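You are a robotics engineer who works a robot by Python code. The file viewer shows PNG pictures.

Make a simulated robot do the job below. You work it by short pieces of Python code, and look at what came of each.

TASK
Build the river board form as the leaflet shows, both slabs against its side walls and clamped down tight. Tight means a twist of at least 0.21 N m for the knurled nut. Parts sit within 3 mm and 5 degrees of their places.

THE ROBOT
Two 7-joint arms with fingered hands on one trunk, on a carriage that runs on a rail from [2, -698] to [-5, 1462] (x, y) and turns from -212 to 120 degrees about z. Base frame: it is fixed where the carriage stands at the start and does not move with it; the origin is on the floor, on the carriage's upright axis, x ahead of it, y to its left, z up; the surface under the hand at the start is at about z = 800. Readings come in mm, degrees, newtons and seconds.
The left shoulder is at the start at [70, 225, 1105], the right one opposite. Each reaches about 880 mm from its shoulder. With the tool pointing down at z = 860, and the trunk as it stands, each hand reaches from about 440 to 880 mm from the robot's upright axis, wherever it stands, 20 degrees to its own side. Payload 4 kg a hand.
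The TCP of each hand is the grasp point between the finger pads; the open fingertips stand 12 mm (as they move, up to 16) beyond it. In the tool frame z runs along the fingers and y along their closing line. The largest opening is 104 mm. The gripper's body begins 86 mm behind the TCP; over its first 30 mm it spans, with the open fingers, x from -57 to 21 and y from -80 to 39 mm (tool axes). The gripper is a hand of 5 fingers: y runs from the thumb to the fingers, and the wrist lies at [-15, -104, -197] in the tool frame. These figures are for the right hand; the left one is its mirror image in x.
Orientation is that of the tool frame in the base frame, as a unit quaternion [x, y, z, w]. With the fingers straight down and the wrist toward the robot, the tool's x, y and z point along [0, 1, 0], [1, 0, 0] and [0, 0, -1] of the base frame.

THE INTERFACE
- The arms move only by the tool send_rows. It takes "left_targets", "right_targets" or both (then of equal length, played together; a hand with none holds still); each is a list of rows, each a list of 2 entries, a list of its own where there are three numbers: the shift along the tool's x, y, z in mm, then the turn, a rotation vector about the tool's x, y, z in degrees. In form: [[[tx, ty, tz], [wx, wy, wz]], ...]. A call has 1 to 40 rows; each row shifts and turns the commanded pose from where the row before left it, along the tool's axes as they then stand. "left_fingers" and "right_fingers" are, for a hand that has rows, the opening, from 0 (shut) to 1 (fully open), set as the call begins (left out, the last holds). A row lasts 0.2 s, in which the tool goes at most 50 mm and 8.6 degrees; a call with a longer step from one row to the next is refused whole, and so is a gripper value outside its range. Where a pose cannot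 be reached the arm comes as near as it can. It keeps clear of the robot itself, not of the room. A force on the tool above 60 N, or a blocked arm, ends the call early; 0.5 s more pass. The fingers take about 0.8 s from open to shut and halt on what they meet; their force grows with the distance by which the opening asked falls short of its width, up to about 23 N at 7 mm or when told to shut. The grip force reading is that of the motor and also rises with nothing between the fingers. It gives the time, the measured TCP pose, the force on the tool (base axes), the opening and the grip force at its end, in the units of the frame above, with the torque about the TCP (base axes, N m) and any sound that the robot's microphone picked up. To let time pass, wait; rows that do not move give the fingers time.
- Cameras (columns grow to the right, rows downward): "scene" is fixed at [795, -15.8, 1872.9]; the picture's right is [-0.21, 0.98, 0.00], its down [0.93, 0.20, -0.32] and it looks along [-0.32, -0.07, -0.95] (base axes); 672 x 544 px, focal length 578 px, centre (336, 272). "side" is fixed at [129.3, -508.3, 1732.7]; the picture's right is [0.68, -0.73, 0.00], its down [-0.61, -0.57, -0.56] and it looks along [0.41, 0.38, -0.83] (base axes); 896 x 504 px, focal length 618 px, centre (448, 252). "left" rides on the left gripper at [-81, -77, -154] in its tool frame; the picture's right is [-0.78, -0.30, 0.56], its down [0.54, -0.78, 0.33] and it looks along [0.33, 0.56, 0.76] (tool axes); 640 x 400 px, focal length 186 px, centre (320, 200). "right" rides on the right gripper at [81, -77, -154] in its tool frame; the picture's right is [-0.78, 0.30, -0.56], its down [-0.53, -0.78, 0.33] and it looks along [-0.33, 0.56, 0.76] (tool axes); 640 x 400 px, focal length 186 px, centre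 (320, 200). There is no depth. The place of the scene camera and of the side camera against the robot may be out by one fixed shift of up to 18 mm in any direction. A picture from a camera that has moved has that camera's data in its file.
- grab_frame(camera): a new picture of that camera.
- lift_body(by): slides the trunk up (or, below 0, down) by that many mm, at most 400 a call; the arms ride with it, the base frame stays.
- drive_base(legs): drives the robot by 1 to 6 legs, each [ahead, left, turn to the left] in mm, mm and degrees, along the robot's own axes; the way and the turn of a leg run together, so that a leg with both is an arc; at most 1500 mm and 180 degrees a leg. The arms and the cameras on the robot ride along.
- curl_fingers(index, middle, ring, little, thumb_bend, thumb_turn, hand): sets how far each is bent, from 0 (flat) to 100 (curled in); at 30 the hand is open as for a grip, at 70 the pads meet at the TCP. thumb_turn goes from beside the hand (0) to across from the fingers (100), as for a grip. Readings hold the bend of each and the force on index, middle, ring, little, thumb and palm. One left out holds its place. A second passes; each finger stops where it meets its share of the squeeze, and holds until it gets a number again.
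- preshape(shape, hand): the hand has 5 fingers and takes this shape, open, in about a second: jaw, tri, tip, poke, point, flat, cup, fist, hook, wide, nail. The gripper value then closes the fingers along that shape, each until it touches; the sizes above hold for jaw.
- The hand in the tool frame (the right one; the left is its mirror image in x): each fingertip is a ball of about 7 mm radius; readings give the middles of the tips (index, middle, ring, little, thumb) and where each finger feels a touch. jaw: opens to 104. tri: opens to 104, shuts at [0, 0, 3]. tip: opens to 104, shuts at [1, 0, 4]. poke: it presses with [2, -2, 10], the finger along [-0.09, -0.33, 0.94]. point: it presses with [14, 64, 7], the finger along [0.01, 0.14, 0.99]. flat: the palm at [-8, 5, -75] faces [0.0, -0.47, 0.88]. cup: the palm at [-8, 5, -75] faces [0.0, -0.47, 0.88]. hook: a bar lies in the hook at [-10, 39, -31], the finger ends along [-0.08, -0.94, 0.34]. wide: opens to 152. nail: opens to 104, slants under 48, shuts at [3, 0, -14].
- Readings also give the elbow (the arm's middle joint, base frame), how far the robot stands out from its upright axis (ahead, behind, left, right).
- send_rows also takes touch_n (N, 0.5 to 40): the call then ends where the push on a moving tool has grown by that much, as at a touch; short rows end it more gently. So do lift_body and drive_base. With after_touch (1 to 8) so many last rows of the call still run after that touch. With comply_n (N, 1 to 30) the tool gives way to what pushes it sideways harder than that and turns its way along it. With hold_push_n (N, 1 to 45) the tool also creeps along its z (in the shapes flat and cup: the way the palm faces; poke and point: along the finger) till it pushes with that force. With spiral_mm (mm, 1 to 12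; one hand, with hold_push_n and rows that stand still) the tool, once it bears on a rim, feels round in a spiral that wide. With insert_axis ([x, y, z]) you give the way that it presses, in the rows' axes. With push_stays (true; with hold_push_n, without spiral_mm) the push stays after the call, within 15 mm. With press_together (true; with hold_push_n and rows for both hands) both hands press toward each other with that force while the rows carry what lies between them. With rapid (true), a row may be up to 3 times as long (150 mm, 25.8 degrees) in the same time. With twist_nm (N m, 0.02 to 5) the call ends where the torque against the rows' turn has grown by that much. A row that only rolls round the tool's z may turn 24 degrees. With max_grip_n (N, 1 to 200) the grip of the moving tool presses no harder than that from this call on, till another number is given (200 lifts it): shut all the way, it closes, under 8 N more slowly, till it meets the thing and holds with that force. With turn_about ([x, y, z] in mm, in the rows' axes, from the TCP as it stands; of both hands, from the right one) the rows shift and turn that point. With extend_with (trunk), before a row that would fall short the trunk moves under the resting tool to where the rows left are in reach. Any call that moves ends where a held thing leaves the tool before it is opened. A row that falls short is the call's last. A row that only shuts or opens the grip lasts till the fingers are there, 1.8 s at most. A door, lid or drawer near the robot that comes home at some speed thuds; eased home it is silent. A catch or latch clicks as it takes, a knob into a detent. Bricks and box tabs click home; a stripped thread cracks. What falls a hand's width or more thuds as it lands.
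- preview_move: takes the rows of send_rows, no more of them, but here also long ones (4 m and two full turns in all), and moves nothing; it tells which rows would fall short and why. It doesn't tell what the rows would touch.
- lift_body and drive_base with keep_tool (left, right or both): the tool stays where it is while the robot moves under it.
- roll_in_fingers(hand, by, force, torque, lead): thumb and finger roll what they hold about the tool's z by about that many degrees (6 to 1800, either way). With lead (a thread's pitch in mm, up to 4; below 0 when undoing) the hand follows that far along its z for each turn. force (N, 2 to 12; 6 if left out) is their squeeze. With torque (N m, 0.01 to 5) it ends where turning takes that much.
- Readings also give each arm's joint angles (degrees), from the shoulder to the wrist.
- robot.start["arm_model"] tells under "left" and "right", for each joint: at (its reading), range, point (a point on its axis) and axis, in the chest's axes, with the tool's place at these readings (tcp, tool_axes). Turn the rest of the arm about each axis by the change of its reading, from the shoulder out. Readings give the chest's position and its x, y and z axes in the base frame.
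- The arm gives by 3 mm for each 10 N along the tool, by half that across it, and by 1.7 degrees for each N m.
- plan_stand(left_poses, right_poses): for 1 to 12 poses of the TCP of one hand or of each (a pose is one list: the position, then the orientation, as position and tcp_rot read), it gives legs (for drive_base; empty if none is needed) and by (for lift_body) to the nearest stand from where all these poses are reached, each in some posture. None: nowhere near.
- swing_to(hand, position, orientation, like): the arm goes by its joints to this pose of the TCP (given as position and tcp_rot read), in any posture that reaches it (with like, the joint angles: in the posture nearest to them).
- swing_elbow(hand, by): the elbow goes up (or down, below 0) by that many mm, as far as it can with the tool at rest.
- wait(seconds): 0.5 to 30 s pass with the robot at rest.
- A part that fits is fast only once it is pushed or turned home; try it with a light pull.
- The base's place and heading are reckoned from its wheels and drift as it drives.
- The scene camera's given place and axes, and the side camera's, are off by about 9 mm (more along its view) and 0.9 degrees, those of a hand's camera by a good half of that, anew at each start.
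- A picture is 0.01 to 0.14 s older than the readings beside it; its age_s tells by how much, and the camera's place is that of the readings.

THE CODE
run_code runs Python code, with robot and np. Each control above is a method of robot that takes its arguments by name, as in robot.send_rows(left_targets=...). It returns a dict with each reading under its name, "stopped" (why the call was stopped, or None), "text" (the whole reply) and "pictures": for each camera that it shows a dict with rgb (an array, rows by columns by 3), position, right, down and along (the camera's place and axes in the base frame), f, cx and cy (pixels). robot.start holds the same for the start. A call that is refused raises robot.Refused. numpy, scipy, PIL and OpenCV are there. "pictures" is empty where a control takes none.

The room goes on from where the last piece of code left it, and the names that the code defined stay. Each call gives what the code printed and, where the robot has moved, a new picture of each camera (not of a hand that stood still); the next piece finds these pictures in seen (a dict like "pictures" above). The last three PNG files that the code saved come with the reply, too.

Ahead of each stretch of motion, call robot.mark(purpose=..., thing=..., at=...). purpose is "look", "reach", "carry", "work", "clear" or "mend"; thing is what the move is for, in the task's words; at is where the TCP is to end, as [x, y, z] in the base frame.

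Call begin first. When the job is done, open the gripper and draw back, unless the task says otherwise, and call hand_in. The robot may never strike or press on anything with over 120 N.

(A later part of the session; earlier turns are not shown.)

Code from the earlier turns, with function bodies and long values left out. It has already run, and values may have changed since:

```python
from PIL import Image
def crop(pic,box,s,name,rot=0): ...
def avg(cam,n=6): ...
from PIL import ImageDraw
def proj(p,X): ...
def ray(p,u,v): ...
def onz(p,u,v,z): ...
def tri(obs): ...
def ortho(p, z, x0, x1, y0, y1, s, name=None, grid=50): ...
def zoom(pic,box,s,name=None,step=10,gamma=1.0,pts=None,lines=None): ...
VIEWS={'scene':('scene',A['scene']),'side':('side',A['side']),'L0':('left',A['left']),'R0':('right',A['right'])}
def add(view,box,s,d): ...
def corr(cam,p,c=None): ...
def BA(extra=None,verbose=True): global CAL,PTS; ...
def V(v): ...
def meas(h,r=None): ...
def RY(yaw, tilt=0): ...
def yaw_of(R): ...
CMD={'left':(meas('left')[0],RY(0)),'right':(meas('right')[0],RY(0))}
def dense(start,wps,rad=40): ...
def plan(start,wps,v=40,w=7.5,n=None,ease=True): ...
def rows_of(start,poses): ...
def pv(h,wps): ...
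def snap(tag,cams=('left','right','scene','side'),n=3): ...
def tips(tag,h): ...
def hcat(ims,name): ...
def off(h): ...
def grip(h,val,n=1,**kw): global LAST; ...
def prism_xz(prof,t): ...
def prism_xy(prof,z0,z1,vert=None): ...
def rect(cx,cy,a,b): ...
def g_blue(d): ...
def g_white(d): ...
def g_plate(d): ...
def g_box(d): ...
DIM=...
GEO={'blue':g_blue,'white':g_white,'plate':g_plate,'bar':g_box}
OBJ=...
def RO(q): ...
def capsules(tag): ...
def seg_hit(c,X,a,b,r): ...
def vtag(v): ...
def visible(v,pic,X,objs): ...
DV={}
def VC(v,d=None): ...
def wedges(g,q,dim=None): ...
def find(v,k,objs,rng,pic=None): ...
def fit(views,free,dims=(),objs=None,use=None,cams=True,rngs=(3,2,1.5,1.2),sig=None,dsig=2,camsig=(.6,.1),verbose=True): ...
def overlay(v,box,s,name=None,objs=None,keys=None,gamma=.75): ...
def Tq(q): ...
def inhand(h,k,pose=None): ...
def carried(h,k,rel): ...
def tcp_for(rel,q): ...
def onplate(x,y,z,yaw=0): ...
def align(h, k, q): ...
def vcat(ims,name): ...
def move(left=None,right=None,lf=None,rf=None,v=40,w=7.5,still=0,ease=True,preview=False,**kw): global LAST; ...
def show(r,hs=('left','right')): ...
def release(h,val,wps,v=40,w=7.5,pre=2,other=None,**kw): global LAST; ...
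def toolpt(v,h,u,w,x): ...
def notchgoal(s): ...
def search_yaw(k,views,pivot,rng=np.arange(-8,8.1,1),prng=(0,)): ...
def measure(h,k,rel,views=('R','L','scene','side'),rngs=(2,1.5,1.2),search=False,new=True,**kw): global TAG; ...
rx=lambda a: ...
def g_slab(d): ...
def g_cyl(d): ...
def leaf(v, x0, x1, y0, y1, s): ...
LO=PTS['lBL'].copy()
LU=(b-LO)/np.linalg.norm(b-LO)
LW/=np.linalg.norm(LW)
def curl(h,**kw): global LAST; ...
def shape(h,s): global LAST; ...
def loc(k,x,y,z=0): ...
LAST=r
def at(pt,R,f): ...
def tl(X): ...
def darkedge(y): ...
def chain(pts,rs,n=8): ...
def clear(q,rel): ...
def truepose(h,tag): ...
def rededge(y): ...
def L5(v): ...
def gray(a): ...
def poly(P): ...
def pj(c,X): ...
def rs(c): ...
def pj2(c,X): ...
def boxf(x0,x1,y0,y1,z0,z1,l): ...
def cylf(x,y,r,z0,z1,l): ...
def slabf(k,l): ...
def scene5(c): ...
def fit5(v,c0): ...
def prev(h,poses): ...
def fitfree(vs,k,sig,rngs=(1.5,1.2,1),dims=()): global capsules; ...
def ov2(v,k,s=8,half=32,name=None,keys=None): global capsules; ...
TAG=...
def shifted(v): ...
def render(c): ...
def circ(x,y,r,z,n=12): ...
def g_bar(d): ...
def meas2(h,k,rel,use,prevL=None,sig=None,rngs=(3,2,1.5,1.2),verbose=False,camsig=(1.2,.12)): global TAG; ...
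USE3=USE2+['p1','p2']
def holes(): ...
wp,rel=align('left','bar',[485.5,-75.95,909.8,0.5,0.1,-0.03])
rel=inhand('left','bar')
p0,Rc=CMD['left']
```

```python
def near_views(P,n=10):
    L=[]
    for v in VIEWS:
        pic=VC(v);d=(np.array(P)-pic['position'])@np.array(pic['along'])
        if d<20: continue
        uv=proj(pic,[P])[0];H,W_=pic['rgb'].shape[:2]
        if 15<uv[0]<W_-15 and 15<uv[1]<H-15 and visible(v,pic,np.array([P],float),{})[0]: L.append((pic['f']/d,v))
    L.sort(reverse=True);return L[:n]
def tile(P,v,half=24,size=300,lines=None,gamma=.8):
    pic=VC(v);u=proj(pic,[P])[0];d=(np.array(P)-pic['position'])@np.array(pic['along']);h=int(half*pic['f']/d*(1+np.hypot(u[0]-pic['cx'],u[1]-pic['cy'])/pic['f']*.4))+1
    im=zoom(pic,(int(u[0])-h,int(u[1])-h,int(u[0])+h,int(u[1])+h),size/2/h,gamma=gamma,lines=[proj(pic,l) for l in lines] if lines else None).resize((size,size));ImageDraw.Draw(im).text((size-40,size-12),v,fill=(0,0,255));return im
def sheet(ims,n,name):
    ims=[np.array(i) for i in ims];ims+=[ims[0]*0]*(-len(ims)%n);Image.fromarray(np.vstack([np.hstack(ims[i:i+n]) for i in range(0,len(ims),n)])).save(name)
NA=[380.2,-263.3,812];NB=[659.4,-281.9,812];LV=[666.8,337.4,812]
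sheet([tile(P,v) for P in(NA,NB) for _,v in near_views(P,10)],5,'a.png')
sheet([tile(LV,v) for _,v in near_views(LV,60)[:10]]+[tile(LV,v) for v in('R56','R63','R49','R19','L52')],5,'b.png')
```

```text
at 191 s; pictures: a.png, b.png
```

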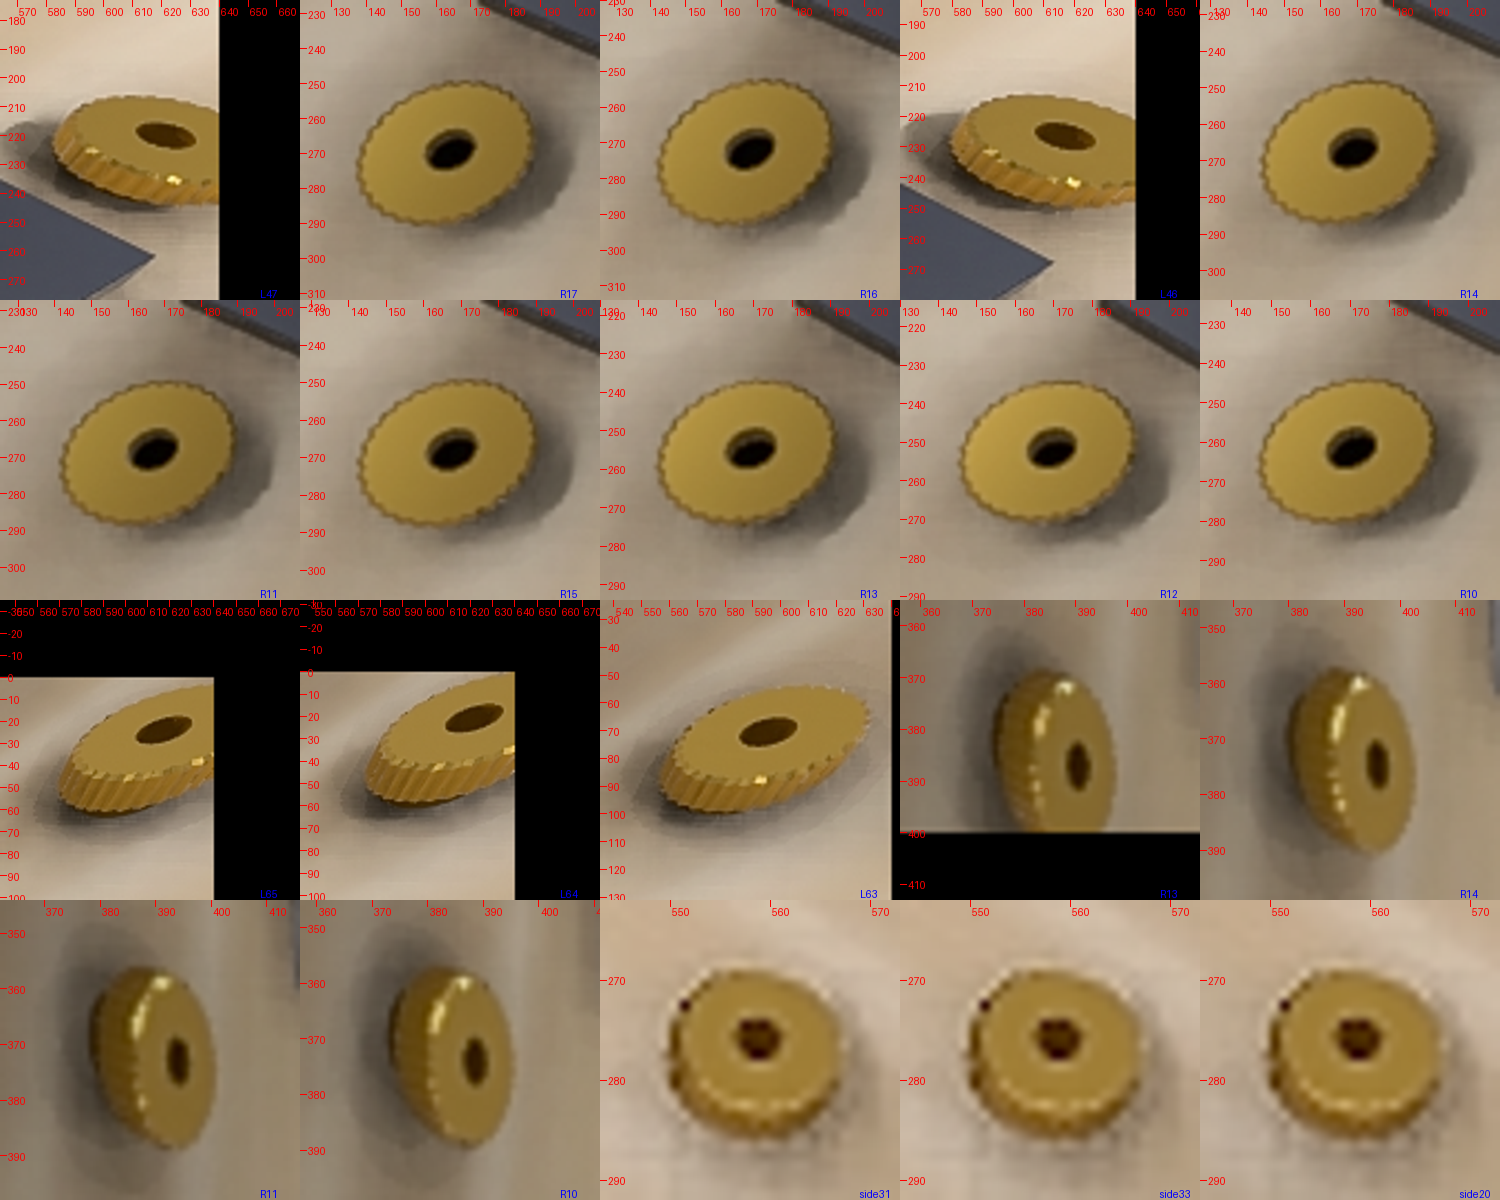

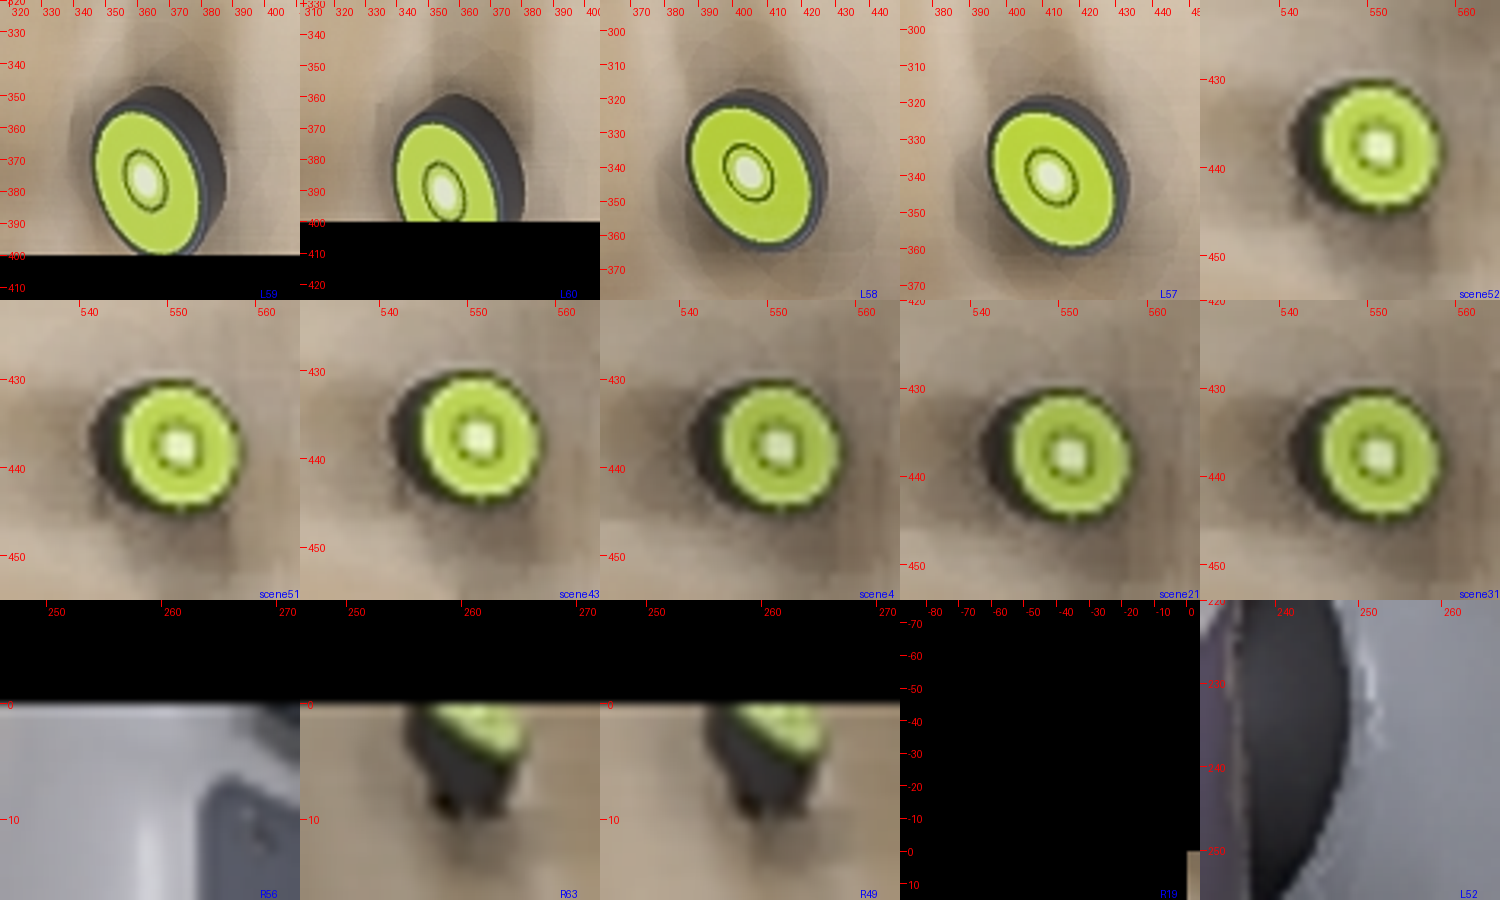

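```python
def g_nut(d):
    E,B=g_cyl(d[:2]);return np.concatenate([E,circ(0,0,d[2],0,8)]),B
GEO['nut']=g_nut;DIM['nut']=np.array([14.8,10.,4.1])
OBJ['n1']=['nut',np.array([380.2,-263.3,818.5,0,0,0])];OBJ['n2']=['nut',np.array([659.4,-281.9,818.5,0,0,0])]
FIX=[5,5,5,.1,.1,.1]
vsn=['L47','L46','R17','R14','R10','L63','side69','scene69','R69','L69','L66']
_c=capsules;capsules=lambda t:[]
fit(vsn,['n1','n2'],dims=('nut',),use=['n1','n2'],cams=False,rngs=(3,2,1.5,1.2),sig={'n1':FIX,'n2':FIX})
capsules=_c
hcat([ov2(v,k,5,34) for v,k in(('L47','n1'),('R17','n1'),('L63','n2'),('R14','n2'))],'a.png')
def g_lev(d):
    E,B=g_cyl(d[:2]);return np.concatenate([E,circ(0,0,d[2],0,20)]),B
GEO['lev']=g_lev;DIM['lev']=np.array([13,12.,11.]);OBJ['lv']=['lev',np.array([666.8,337.4,822,0,0,0])]
fitfree(['scene69','side69','scene63','side63'],'lv',FIX,rngs=(2,1.5,1.2),dims=('lev',))
hcat([ov2(v,'lv',9,16) for v in('scene69','side69')]+[ov2(v,'lv',4.5,32) for v in('L57','L59')],'b.png')
```

```text
n1 [ 380.25 -263.06  818.03    0.01    0.      0.  ] +- [0.05 0.06 0.12 0.1  0.1  0.1 ]
n2 [ 659.02 -281.75  818.17   -0.01   -0.     -0.  ] +- [0.15 0.13 0.17 0.1  0.1  0.1 ]
nut [14.75  9.22  4.22]
{'L47/n1': (70, 0.23), 'L47/n2': (27, 0.28), 'L46/n1': (73, 0.3), 'L46/n2': (26, 0.37), 'R17/n1': (41, 0.08), 'R17/n2': (44, 0.23), 'R14/n1': (40, 0.14), 'R14/n2': (43, 0.22), 'R10/n1': (37, 0.12), 'R10/n2': (45, 0.26), 'L63/n2': (81, 0.42), 'side69/n1': (32, 0.12), 'side69/n2': (25, 0.49), 'scene69/n1': (31, 0.47), 'scene69/n2': (21, 0.23), 'R69/n1': (40, 0.36), 'R69/n2': (38, 0.22), 'L69/n1': (41, 0.18), 'L69/n2': (1, 1.23), 'L66/n1': (43, 0.23), 'L66/n2': (1, 0.44)}
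lv [666.89 337.97 822.19   0.     0.     0.  ] +- [0.63 1.45 3.98 0.1  0.1  0.1 ]
lev [13.37 11.89 11.09]
{'scene69/lv': (36, 0.1), 'scene63/lv': (36, 0.13), 'side63/lv': (1, 0.02)}
at 191 s; pictures: a.png, b.png
```

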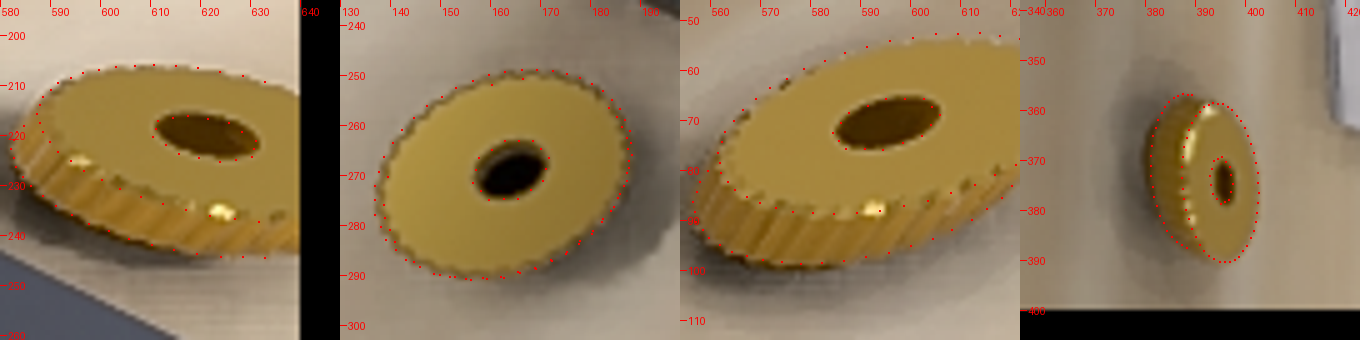

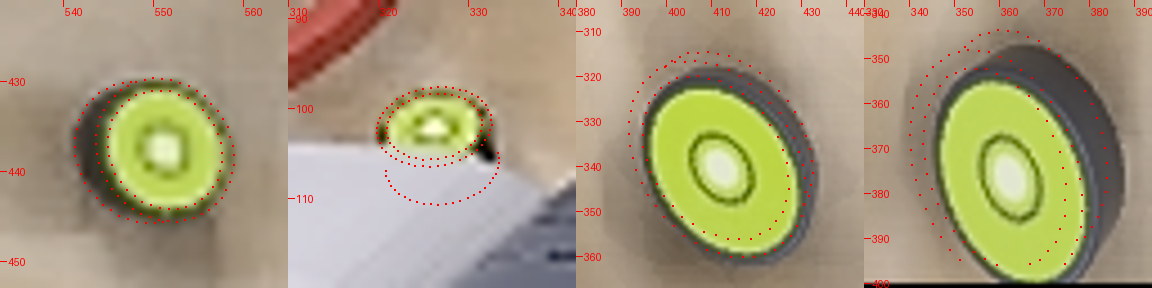

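```python
for y1,y2 in((20,60),(20,75),(25,90)):
    prev('right',[([380,-263,850],RY(y1)),([380,-263,817],RY(y1)),([380,-263,930],RY(y1)),([379.5,-76,930],RY(y2)),([379.5,-76,885],RY(y2))])
prev('right',[([659,-282,850],RY(45)),([659,-282,817],RY(45)),([659,-282,930],RY(45)),([591.5,-76,930],RY(55)),([591.5,-76,885],RY(55))])
prev('left',[([485,-76,930],RY(-90)),([667,337,860],RY(-50)),([667,337,815],RY(-50)),([667,337,930],RY(-50)),([485,-76,930],RY(-65)),([485,-76,880],RY(-65))])
print(robot.start['arm_model']['right']['range'],LAST['right_joint angles'])
```

```text
right hand would fall short: row 3, 4 (row 3: joint 4 at its end (1 is at the shoulder); short by 76.0 mm and 0.0 degrees; another posture of the arm reaches the last pose; with extend_with the robot looks for a place from which the rows are in reach)
right fingertips at the last pose, as now bent (base frame): [[393.0, -32.0, 878.0], [408.0, -41.0, 878.0], [395.0, -95.0, 937.0], [404.0, -101.0, 944.0], [354.0, -117.0, 879.0]]
right hand would fall short: row 3, 4 (row 3: joint 4 at its end (1 is at the shoulder); short by 76.0 mm and 0.0 degrees; another posture of the arm reaches the last pose; with extend_with the robot looks for a place from which the rows are in reach)
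right fingertips at the last pose, as now bent (base frame): [[381.0, -30.0, 878.0], [398.0, -34.0, 878.0], [400.0, -89.0, 937.0], [410.0, -93.0, 944.0], [365.0, -122.0, 879.0]]
right hand would fall short: row 3 (row 3: joint 4 at its end (1 is at the shoulder); short by 38.0 mm and 0.0 degrees; another posture of the arm reaches the last pose; with extend_with the robot looks for a place from which the rows are in reach)
right fingertips at the last pose, as now bent (base frame): [[368.0, -30.0, 878.0], [386.0, -30.0, 878.0], [402.0, -83.0, 937.0], [413.0, -84.0, 944.0], [377.0, -123.0, 879.0]]
every row is in reach
right fingertips at the last pose, as now bent (base frame): [[608.0, -33.0, 879.0], [623.0, -44.0, 879.0], [606.0, -96.0, 938.0], [614.0, -103.0, 945.0], [562.0, -115.0, 880.0]]
every row is in reach
left fingertips at the last pose, as now bent (base frame): [[487.0, -96.0, 876.0], [503.0, -89.0, 877.0], [508.0, -60.0, 946.0], [518.0, -54.0, 950.0], [479.0, -58.0, 877.0]]
[[-66.0, 170.0], [-23.0, 147.0], [-147.0, 147.0], [2.0, 144.0], [-164.0, 164.0], [-115.0, 115.0], [-172.0, 172.0]] [67.9, 66.3, -56.1, 100.3, 95.8, -69.8, -20.1]
at 191 s; pictures: scene, side
```

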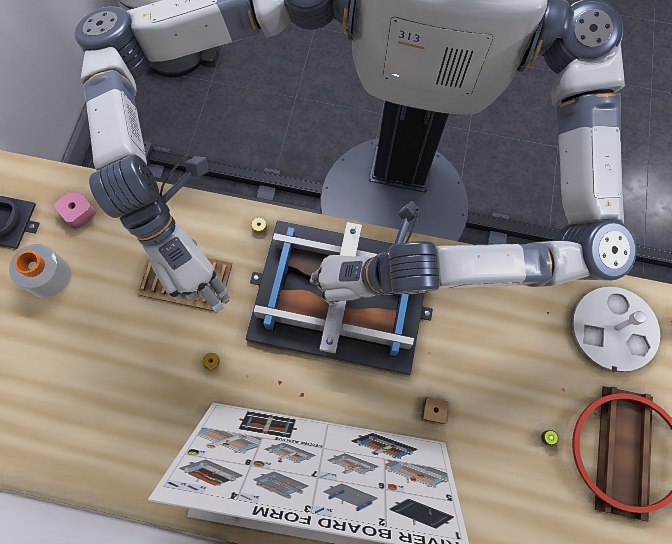

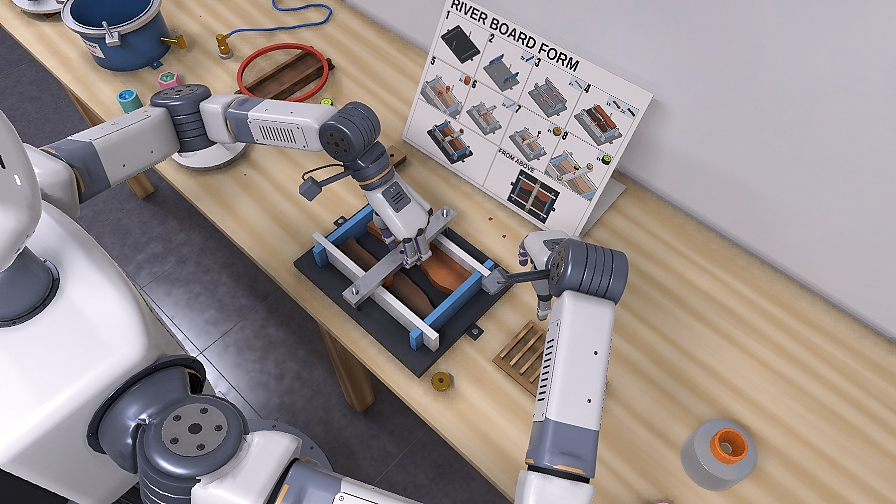

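```python
prev('right',[([450,-280,900],RY(35)),([380,-263,845],RY(25)),([380,-263,817],RY(25)),([382,-268,850],RY(28)),([400,-262,900],RY(60)),([390,-180,935],RY(85)),([379.5,-76,930],RY(85)),([379.5,-76,885],RY(85)),([379.5,-76,885],RY(45))])
prev('right',[([450,-280,900],RY(35)),([400,-262,900],RY(60)),([390,-180,935],RY(85)),([379.5,-76,930],RY(100)),([379.5,-76,885],RY(115))])
```

```text
every row is in reach
right fingertips at the last pose, as now bent (base frame): [[403.0, -38.0, 878.0], [416.0, -50.0, 878.0], [390.0, -99.0, 937.0], [397.0, -107.0, 944.0], [344.0, -110.0, 879.0]]
every row is in reach
right fingertips at the last pose, as now bent (base frame): [[350.0, -39.0, 878.0], [366.0, -31.0, 878.0], [403.0, -72.0, 937.0], [413.0, -68.0, 944.0], [397.0, -119.0, 879.0]]
at 191 s; pictures: scene, side
```

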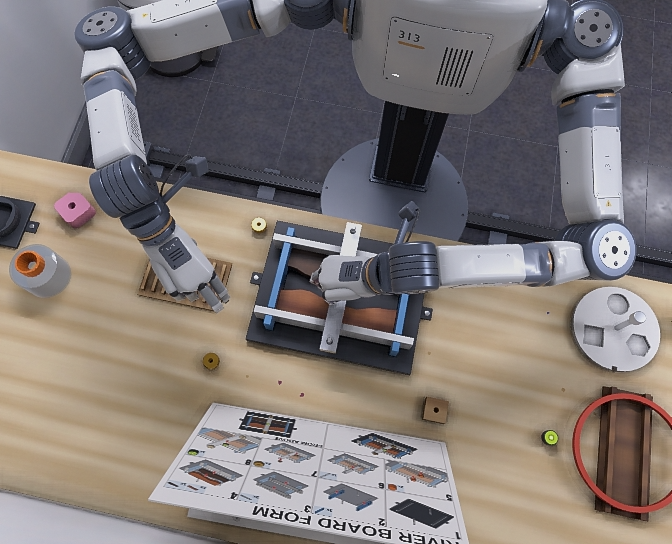

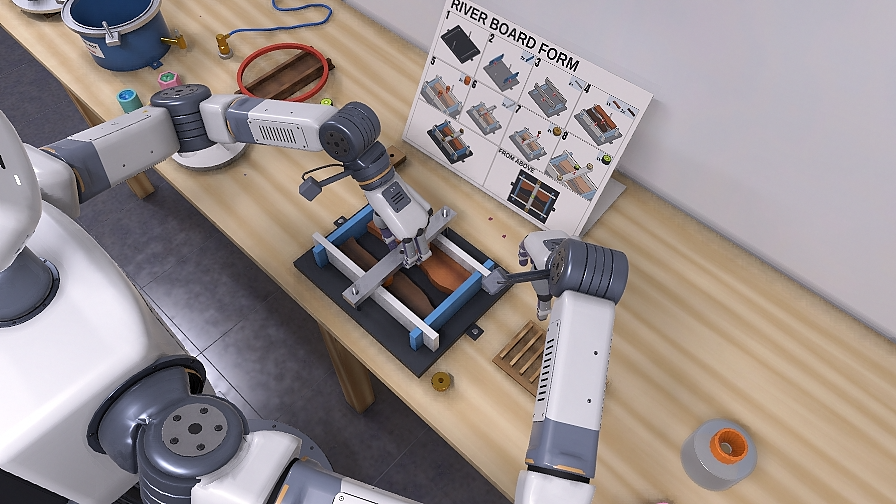

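```python
print(LO,LO+420*LU,LO+420*LU+100*LW)
q=OBJ['n2'][1];Rn=RY(40)
robot.mark(purpose='reach',thing='knurled nut',at=[q[0],q[1],818])
shape('right','tip')
p0,Rc=CMD['left']
release('left',.46,[(p0+[0,0,58],Rc,30),(np.array([575,120,925.]),RY(-75))],v=30,pre=2,other=([(np.array([q[0]-8,q[1]-1,890.]),Rn,25),(np.array([q[0],q[1],845.]),Rn)],.46))
print(LAST['right_fingertips'],LAST['right_bend'])
USE4=USE3+['bar']
vs=meas2('right',['bar','n2'],None,USE3,sig={'n2':FIX})
pt,Rt=truepose('right',TAG);print(pt,inhand('right','n2',(pt,Rt))[0])
ov2('R'+str(TAG),'n2',7,48,'a.png')
```

```text
[712.5  159.18 807.  ] [ 730.51 -260.44  807.  ] [ 780.84 -258.28  893.38]
[31.0, 92.0, 95.0, 96.0, 33.0, 97.0] [[0.3, 58.1, 1.9], [-9.8, -3.9, -46.2], [-24.5, -6.7, -54.7], [-36.3, -8.5, -62.1], [-0.1, -57.3, 2.2]] 92.3
t 195.1 stopped: 
left [577.1 121.4 925.8] yaw -75.18 z [-0.01  0.11] F [1.0, -0.7, 0.7] T [0.02, -0.02, 0.0] w 48.0 ff [0.0, 0.0, 0.0, 0.0, 0.1, 0.0] | cmd-meas [-2.1 -1.4 -0.8]
right [ 656.1 -284.1  844.2] yaw 39.84 z [0. 0.] F [0.4, 0.8, -0.1] T [0.02, 0.0, 0.0] w 45.9 ff [0.0, 0.1, 0.0, 0.0, 0.0, 0.0] | cmd-meas [2.92 2.35 0.8 ]
[[0.5, 30.3, 3.9], [-8.5, -3.8, -46.9], [-24.5, -6.7, -54.7], [-36.7, -7.8, -61.2], [0.6, -32.2, 2.8]] [51.0, 93.0, 95.0, 96.0, 53.0, 100.0]
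bar [485.25 -75.91 873.99  -0.51   0.07   0.32]
n2 [ 660.11 -282.43  816.22   -0.01   -0.     -0.  ]
[ 655.44 -283.48  842.49] [-2.16  4.22 26.27]
at 195 s; pictures: scene, right, left, side, a.png
```

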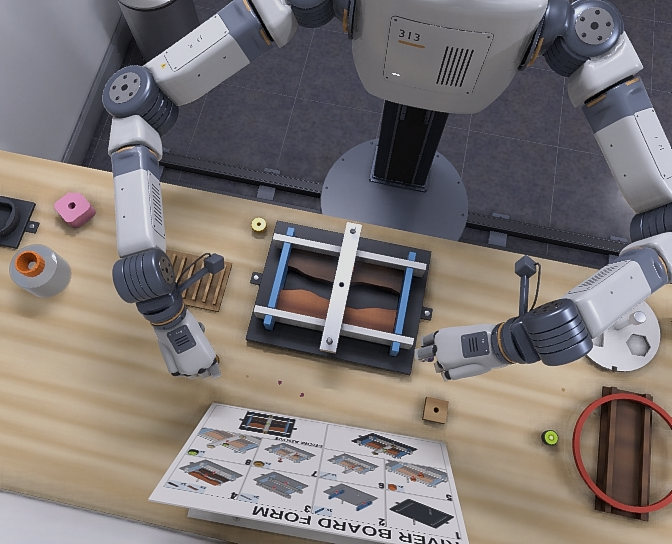

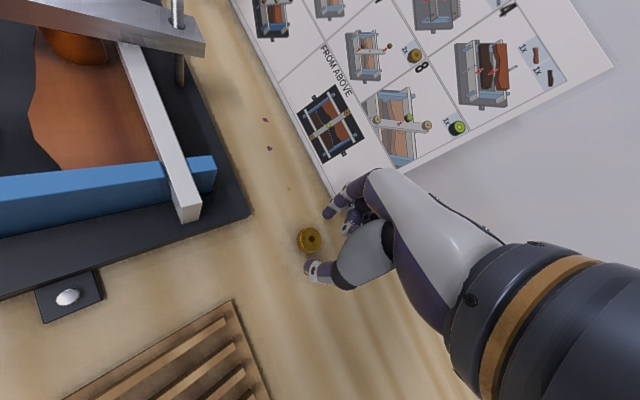

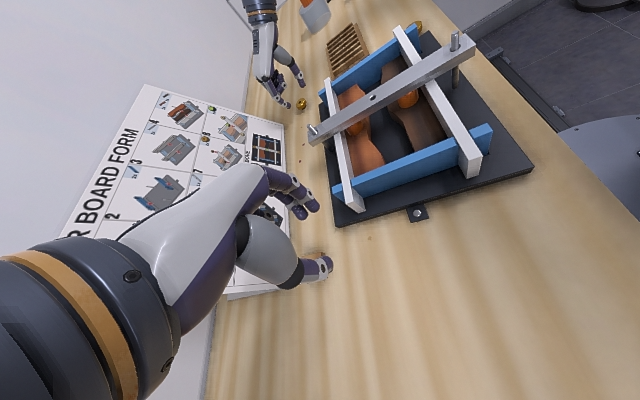

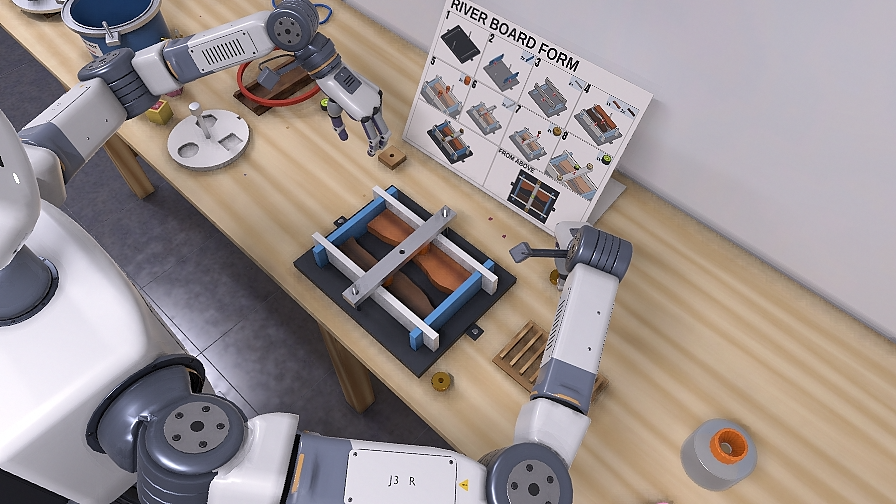

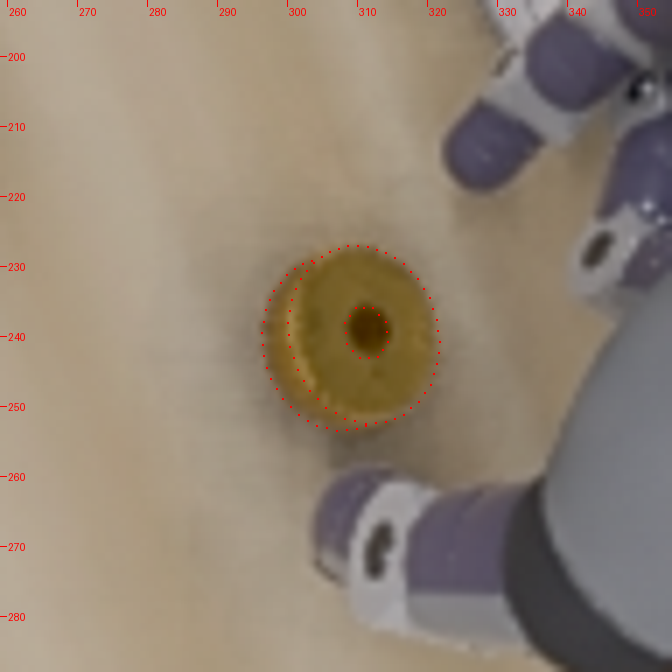

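```python
def relfit(h,k,ztop=None,rngs=(3,2,1.5,1.2),sig=None):
    # place of part k in the tool frame from the hand's own camera alone
    v=h[0].upper()+str(TAG);keep=DV.pop(v,None);o=OBJ[k][1].copy()
    fitfree([v],k,sig or [5,5,.7,.1,.1,.1],rngs=rngs);r=inhand(h,k);return r
p0,Rc=CMD['right']
move(right=[(p0+[4.5,.8,-10],Rc,4),(p0+[4.5,.8,-27],Rc)],v=8)
TAG+=1;snap(TAG,('right',));OBJ['n2'][1][:]=[659.0,-281.75,818.1,0,0,0]
rel=relfit('right','n2');print(rel[0],LAST['right_fingertips'])
ov2('R'+str(TAG),'n2',7,48,'a.png')
```

```text
t 196.6 stopped: 
right [ 662.6 -280.7  814.8] yaw 39.84 z [0. 0.] F [-1.2, -0.7, -0.5] T [0.03, 0.05, 0.0] w 45.9 ff [0.0, 0.0, 0.1, 0.0, 0.0, 0.1] | cmd-meas [ 0.92 -0.25  3.2 ]
n2 [ 660.59 -282.46  818.11    0.     -0.      0.  ] +- [0.58 0.42 0.67 0.1  0.1  0.1 ]
{'R71/n2': (43, 0.39)}
[-0.06 -2.67 -3.31] [[0.5, 30.3, 3.9], [-8.5, -3.8, -46.9], [-24.5, -6.7, -54.7], [-36.7, -7.8, -61.2], [0.6, -32.2, 2.8]]
at 197 s; pictures: scene, right, side, a.png
```

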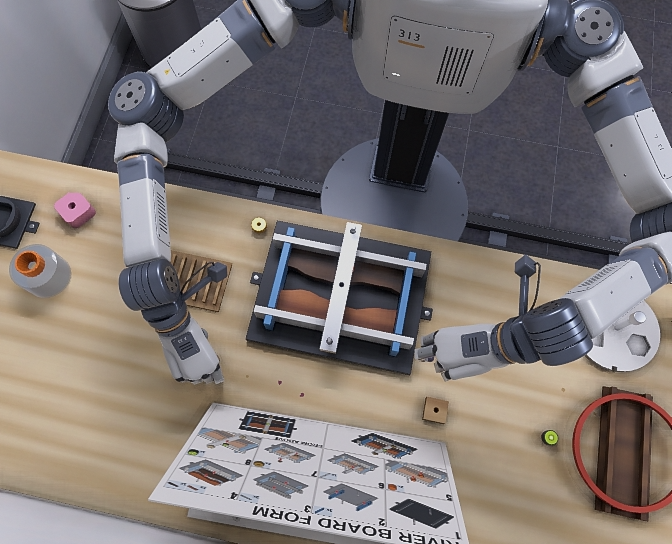

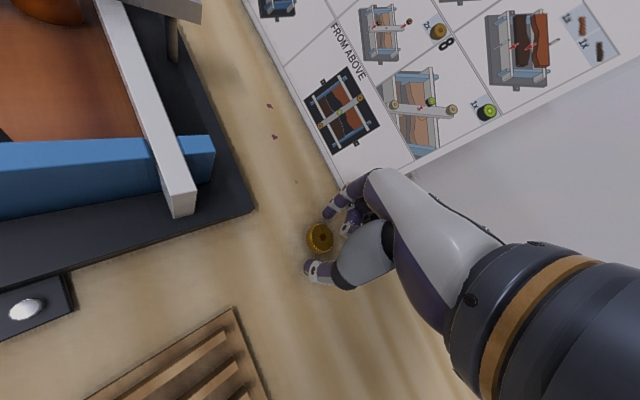

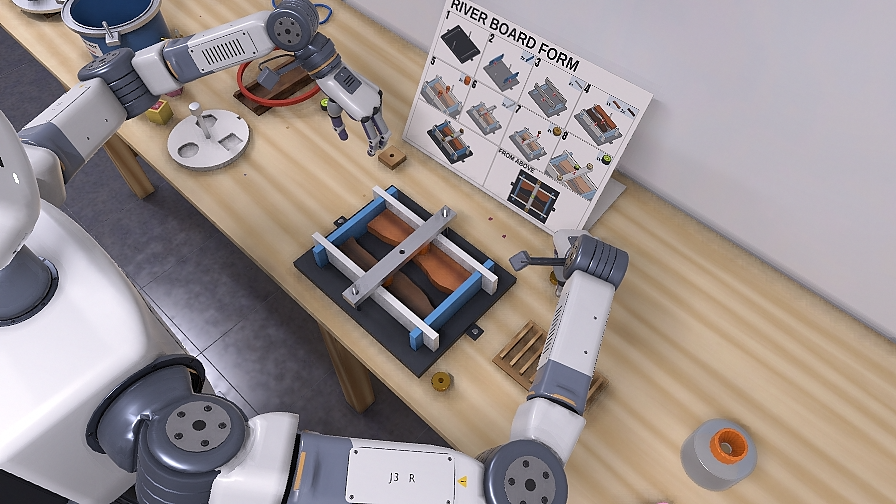

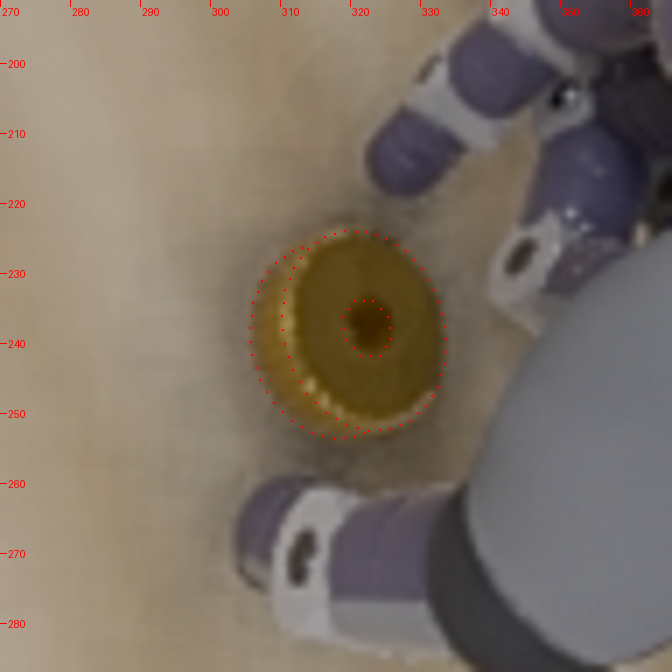

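```python
p0,Rc=CMD['right']
move(right=[(p0+Rc.apply([-.4,-1.4,-1.8]),Rc)],rf=0,v=2,ease=False,still=5,max_grip_n=8)
print(LAST['right_fingertips'],LAST['right_touch'])
TAG+=1;snap(TAG,('right',));rel=relfit('right','n2');print(rel[0])
ov2('R'+str(TAG),'n2',7,48,'a.png')
```

```text
t 198.5 stopped: 
right [ 660.6 -281.4  816.9] yaw 39.84 z [0. 0.] F [0.1, -0.5, -0.5] T [-0.01, -0.02, 0.01] w 22.5 ff [7.8, 0.1, 0.1, 0.1, 7.6, 0.1] | cmd-meas [ 2.11 -0.76  2.9 ]
[[0.2, 17.4, 3.9], [-8.4, -4.5, -54.5], [-25.4, -7.0, -61.9], [-35.9, -8.3, -68.1], [0.4, -21.8, 3.0]] [[0.9, 11.7, 3.9], None, None, None, [2.8, -16.7, 2.5]]
n2 [ 658.47 -281.51  818.01    0.     -0.     -0.  ] +- [0.56 0.36 0.67 0.1  0.1  0.1 ]
{'R72/n2': (43, 0.4)}
[ 1.28 -1.71 -1.11]
at 198 s; pictures: scene, right, side, a.png
```

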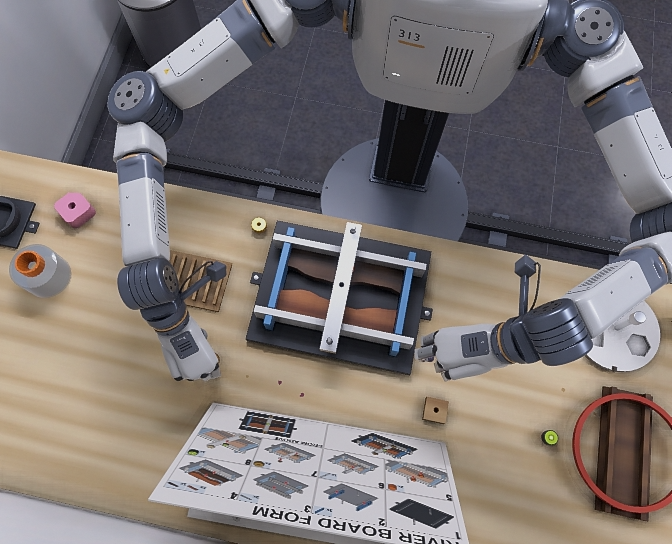

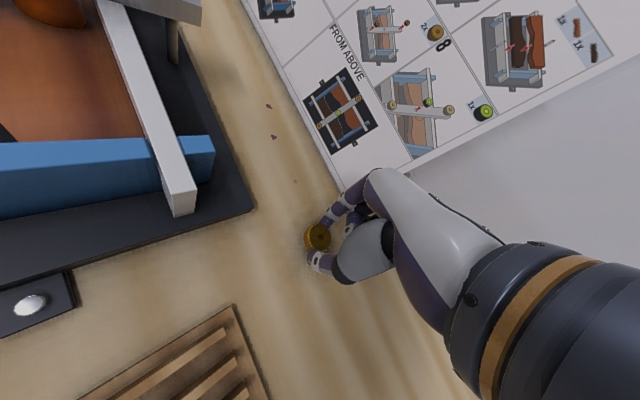

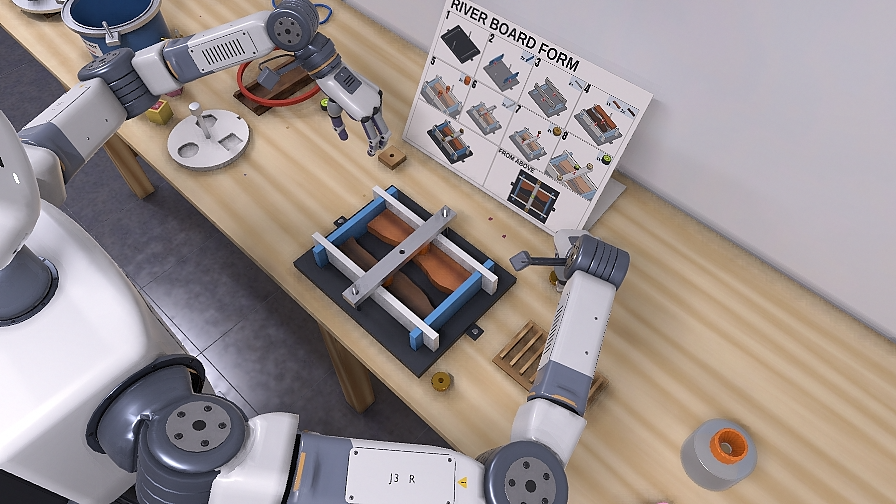

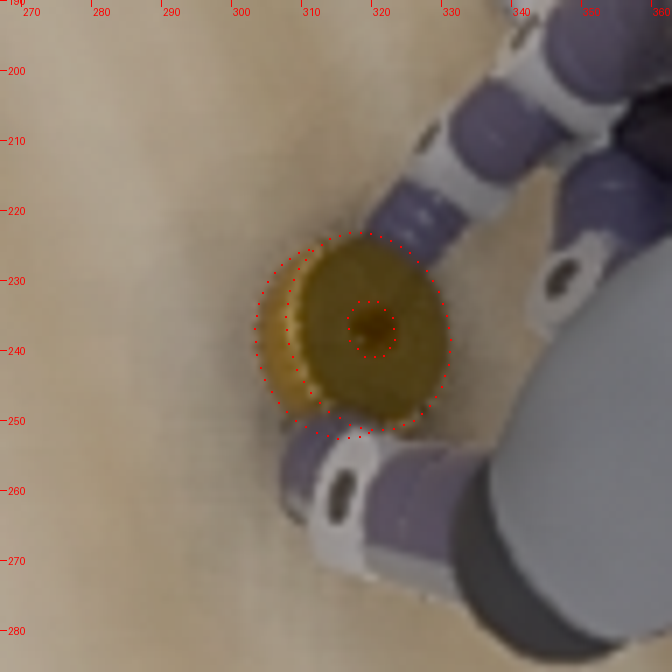

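```python
SF=np.array([591.5,-75.9,894.6]);SN=np.array([379.5,-75.7,894.6])
p0,Rc=CMD['right'];Rs=RY(60)
t=np.r_[SF[:2],921]-Rs.apply(rel[0])+[1,1,1.5]
w_=[(p0+[-4,6,115],Rc,55),(t+[4,-14,16],Rs,14),(t,Rs)]
r=move(right=w_,preview=True)
robot.mark(purpose='carry',thing='knurled nut',at=[t[0],t[1],911])
move(right=w_,v=28)
vs=meas2('right','n2',rel,USE4,sig={'n2':[3,3,3,3,3,.1]})
fitfree(vs,'n2',[3,3,3,3,3,.1])
pt,Rt=truepose('right',TAG);print(pt,inhand('right','n2',(pt,Rt))[0],LAST['right_touch'])
def studlines(S): 
    t=np.linspace(0,6.3,30);return [np.stack([S[0]+r_*np.cos(t),S[1]+r_*np.sin(t),z+0*t],1) for r_,z in((3.3,S[2]),(4,874))]
def nutlines(k):
    t=np.linspace(0,6.3,40);q=OBJ[k][1];return [RO(q).apply(np.stack([r_*np.cos(t),r_*np.sin(t),z+0*t],1))+q[:3] for r_,z in((14.75,0),(4.2,0),(14.75,-9.3),(9,-17.4))]
sheet([tile(SF+[0,0,10],v,30,380,lines=l) for l in(None,studlines(SF)+nutlines('n2')) for v in vs],4,'a.png')
```

```text
10 every row is in reach
right fingertips at the last pose, as now bent (base frame): [[601.0, -60.0, 915.0], [597.0, -82.0, 974.0], [610.0, -93.0, 981.0], [619.0, -99.0, 987.0], [581.0, -93.0, 916.0]]
t 201.7 stopped: 
right [591.7 -72.3 919.4] yaw 60.09 z [-0.06 -0.22] F [-0.5, 0.3, -0.1] T [-0.02, 0.0, 0.02] w 21.3 ff [7.3, 0.1, 0.0, 0.0, 7.1, 0.0] | cmd-meas [ 2.76 -1.76  1.99]
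n2 [589.11 -73.31 917.93  -1.18   1.13  20.25]
n2 [589.08 -73.2  917.95  -1.08   1.67  20.25] +- [0.25 0.22 0.29 1.33 1.55 0.1 ]
{'L73/n2': (41, 0.2), 'R73/n2': (38, 0.36), 'scene73/n2': (1, 0.62), 'side73/n2': (32, 0.29)}
[592.23 -72.24 917.95] [ 2.25 -2.41  0.01] [[2.2, 12.2, 3.8], None, None, None, [2.0, -15.5, 2.3]]
at 202 s; pictures: scene, right, side, a.png
```

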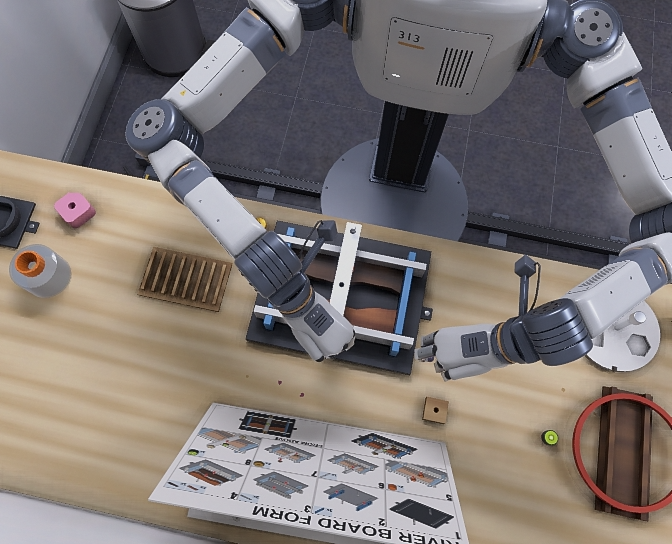

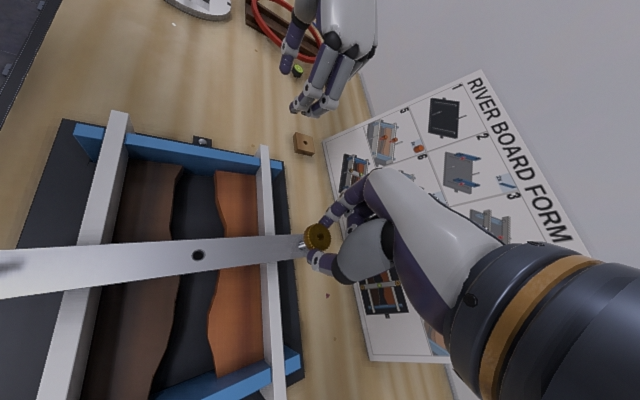

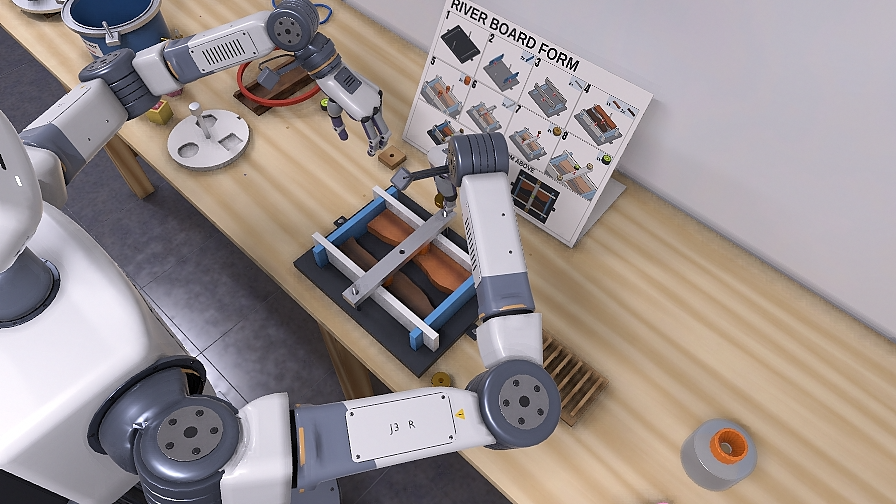

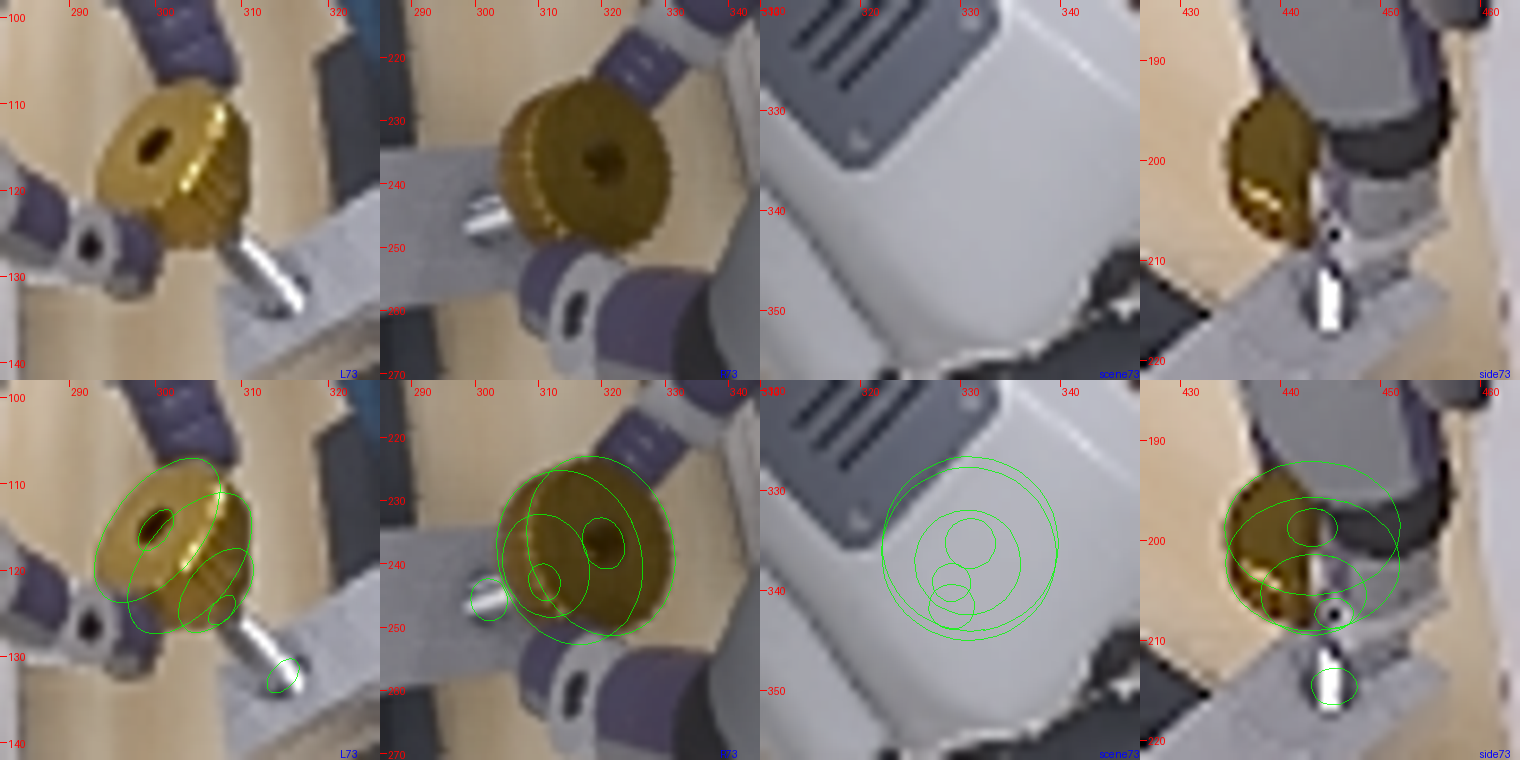

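```python
def nut_meas(h,k,rel,S,views=('L','R','side','scene')):
    vs=meas2(h,k,rel,USE4,sig={k:[3,3,3,2,2,.1]})
    vs=[v for v in vs if v.rstrip('0123456789') in views]
    fitfree(vs,k,[3,3,3,2,2,.1],rngs=(1.5,1.2))
    b=loc(k,0,0,-17.4);print('top',OBJ[k][1][:3]-S,'bottom',b-S)
    sheet([tile(S+[0,0,5],v,30,380,lines=l) for l in(None,studlines(S)+nutlines(k)) for v in vs],len(vs),'a.png')
    return b-S
rel=inhand('right','n2');p0,Rc=CMD['right'];b=loc('n2',0,0,-9)
move(right=[(p0+[SF[0]-b[0],SF[1]-b[1],-3.5],Rc)],v=2.5,ease=False)
e=nut_meas('right','n2',rel,SF,('L','R','side'))
```

```text
t 202.7 stopped: 
right [594.9 -77.7 914.9] yaw 60.09 z [-0.03 -0.11] F [0.3, 1.2, -0.6] T [-0.02, 0.01, 0.01] w 21.3 ff [7.3, 0.0, 0.1, 0.0, 7.1, 0.0] | cmd-meas [2.17 1.19 2.99]
n2 [592.25 -76.77 914.44  -1.53   2.25  20.25]
n2 [592.29 -76.64 914.41  -1.69   3.13  20.25] +- [0.27 0.23 0.3  1.17 1.33 0.1 ]
{'L74/n2': (40, 0.2), 'R74/n2': (39, 0.38), 'side74/n2': (32, 0.4)}
top [ 0.79 -0.74 19.81] bottom [ 0.07 -1.55  2.44]
at 203 s; pictures: scene, right, side, a.png
```

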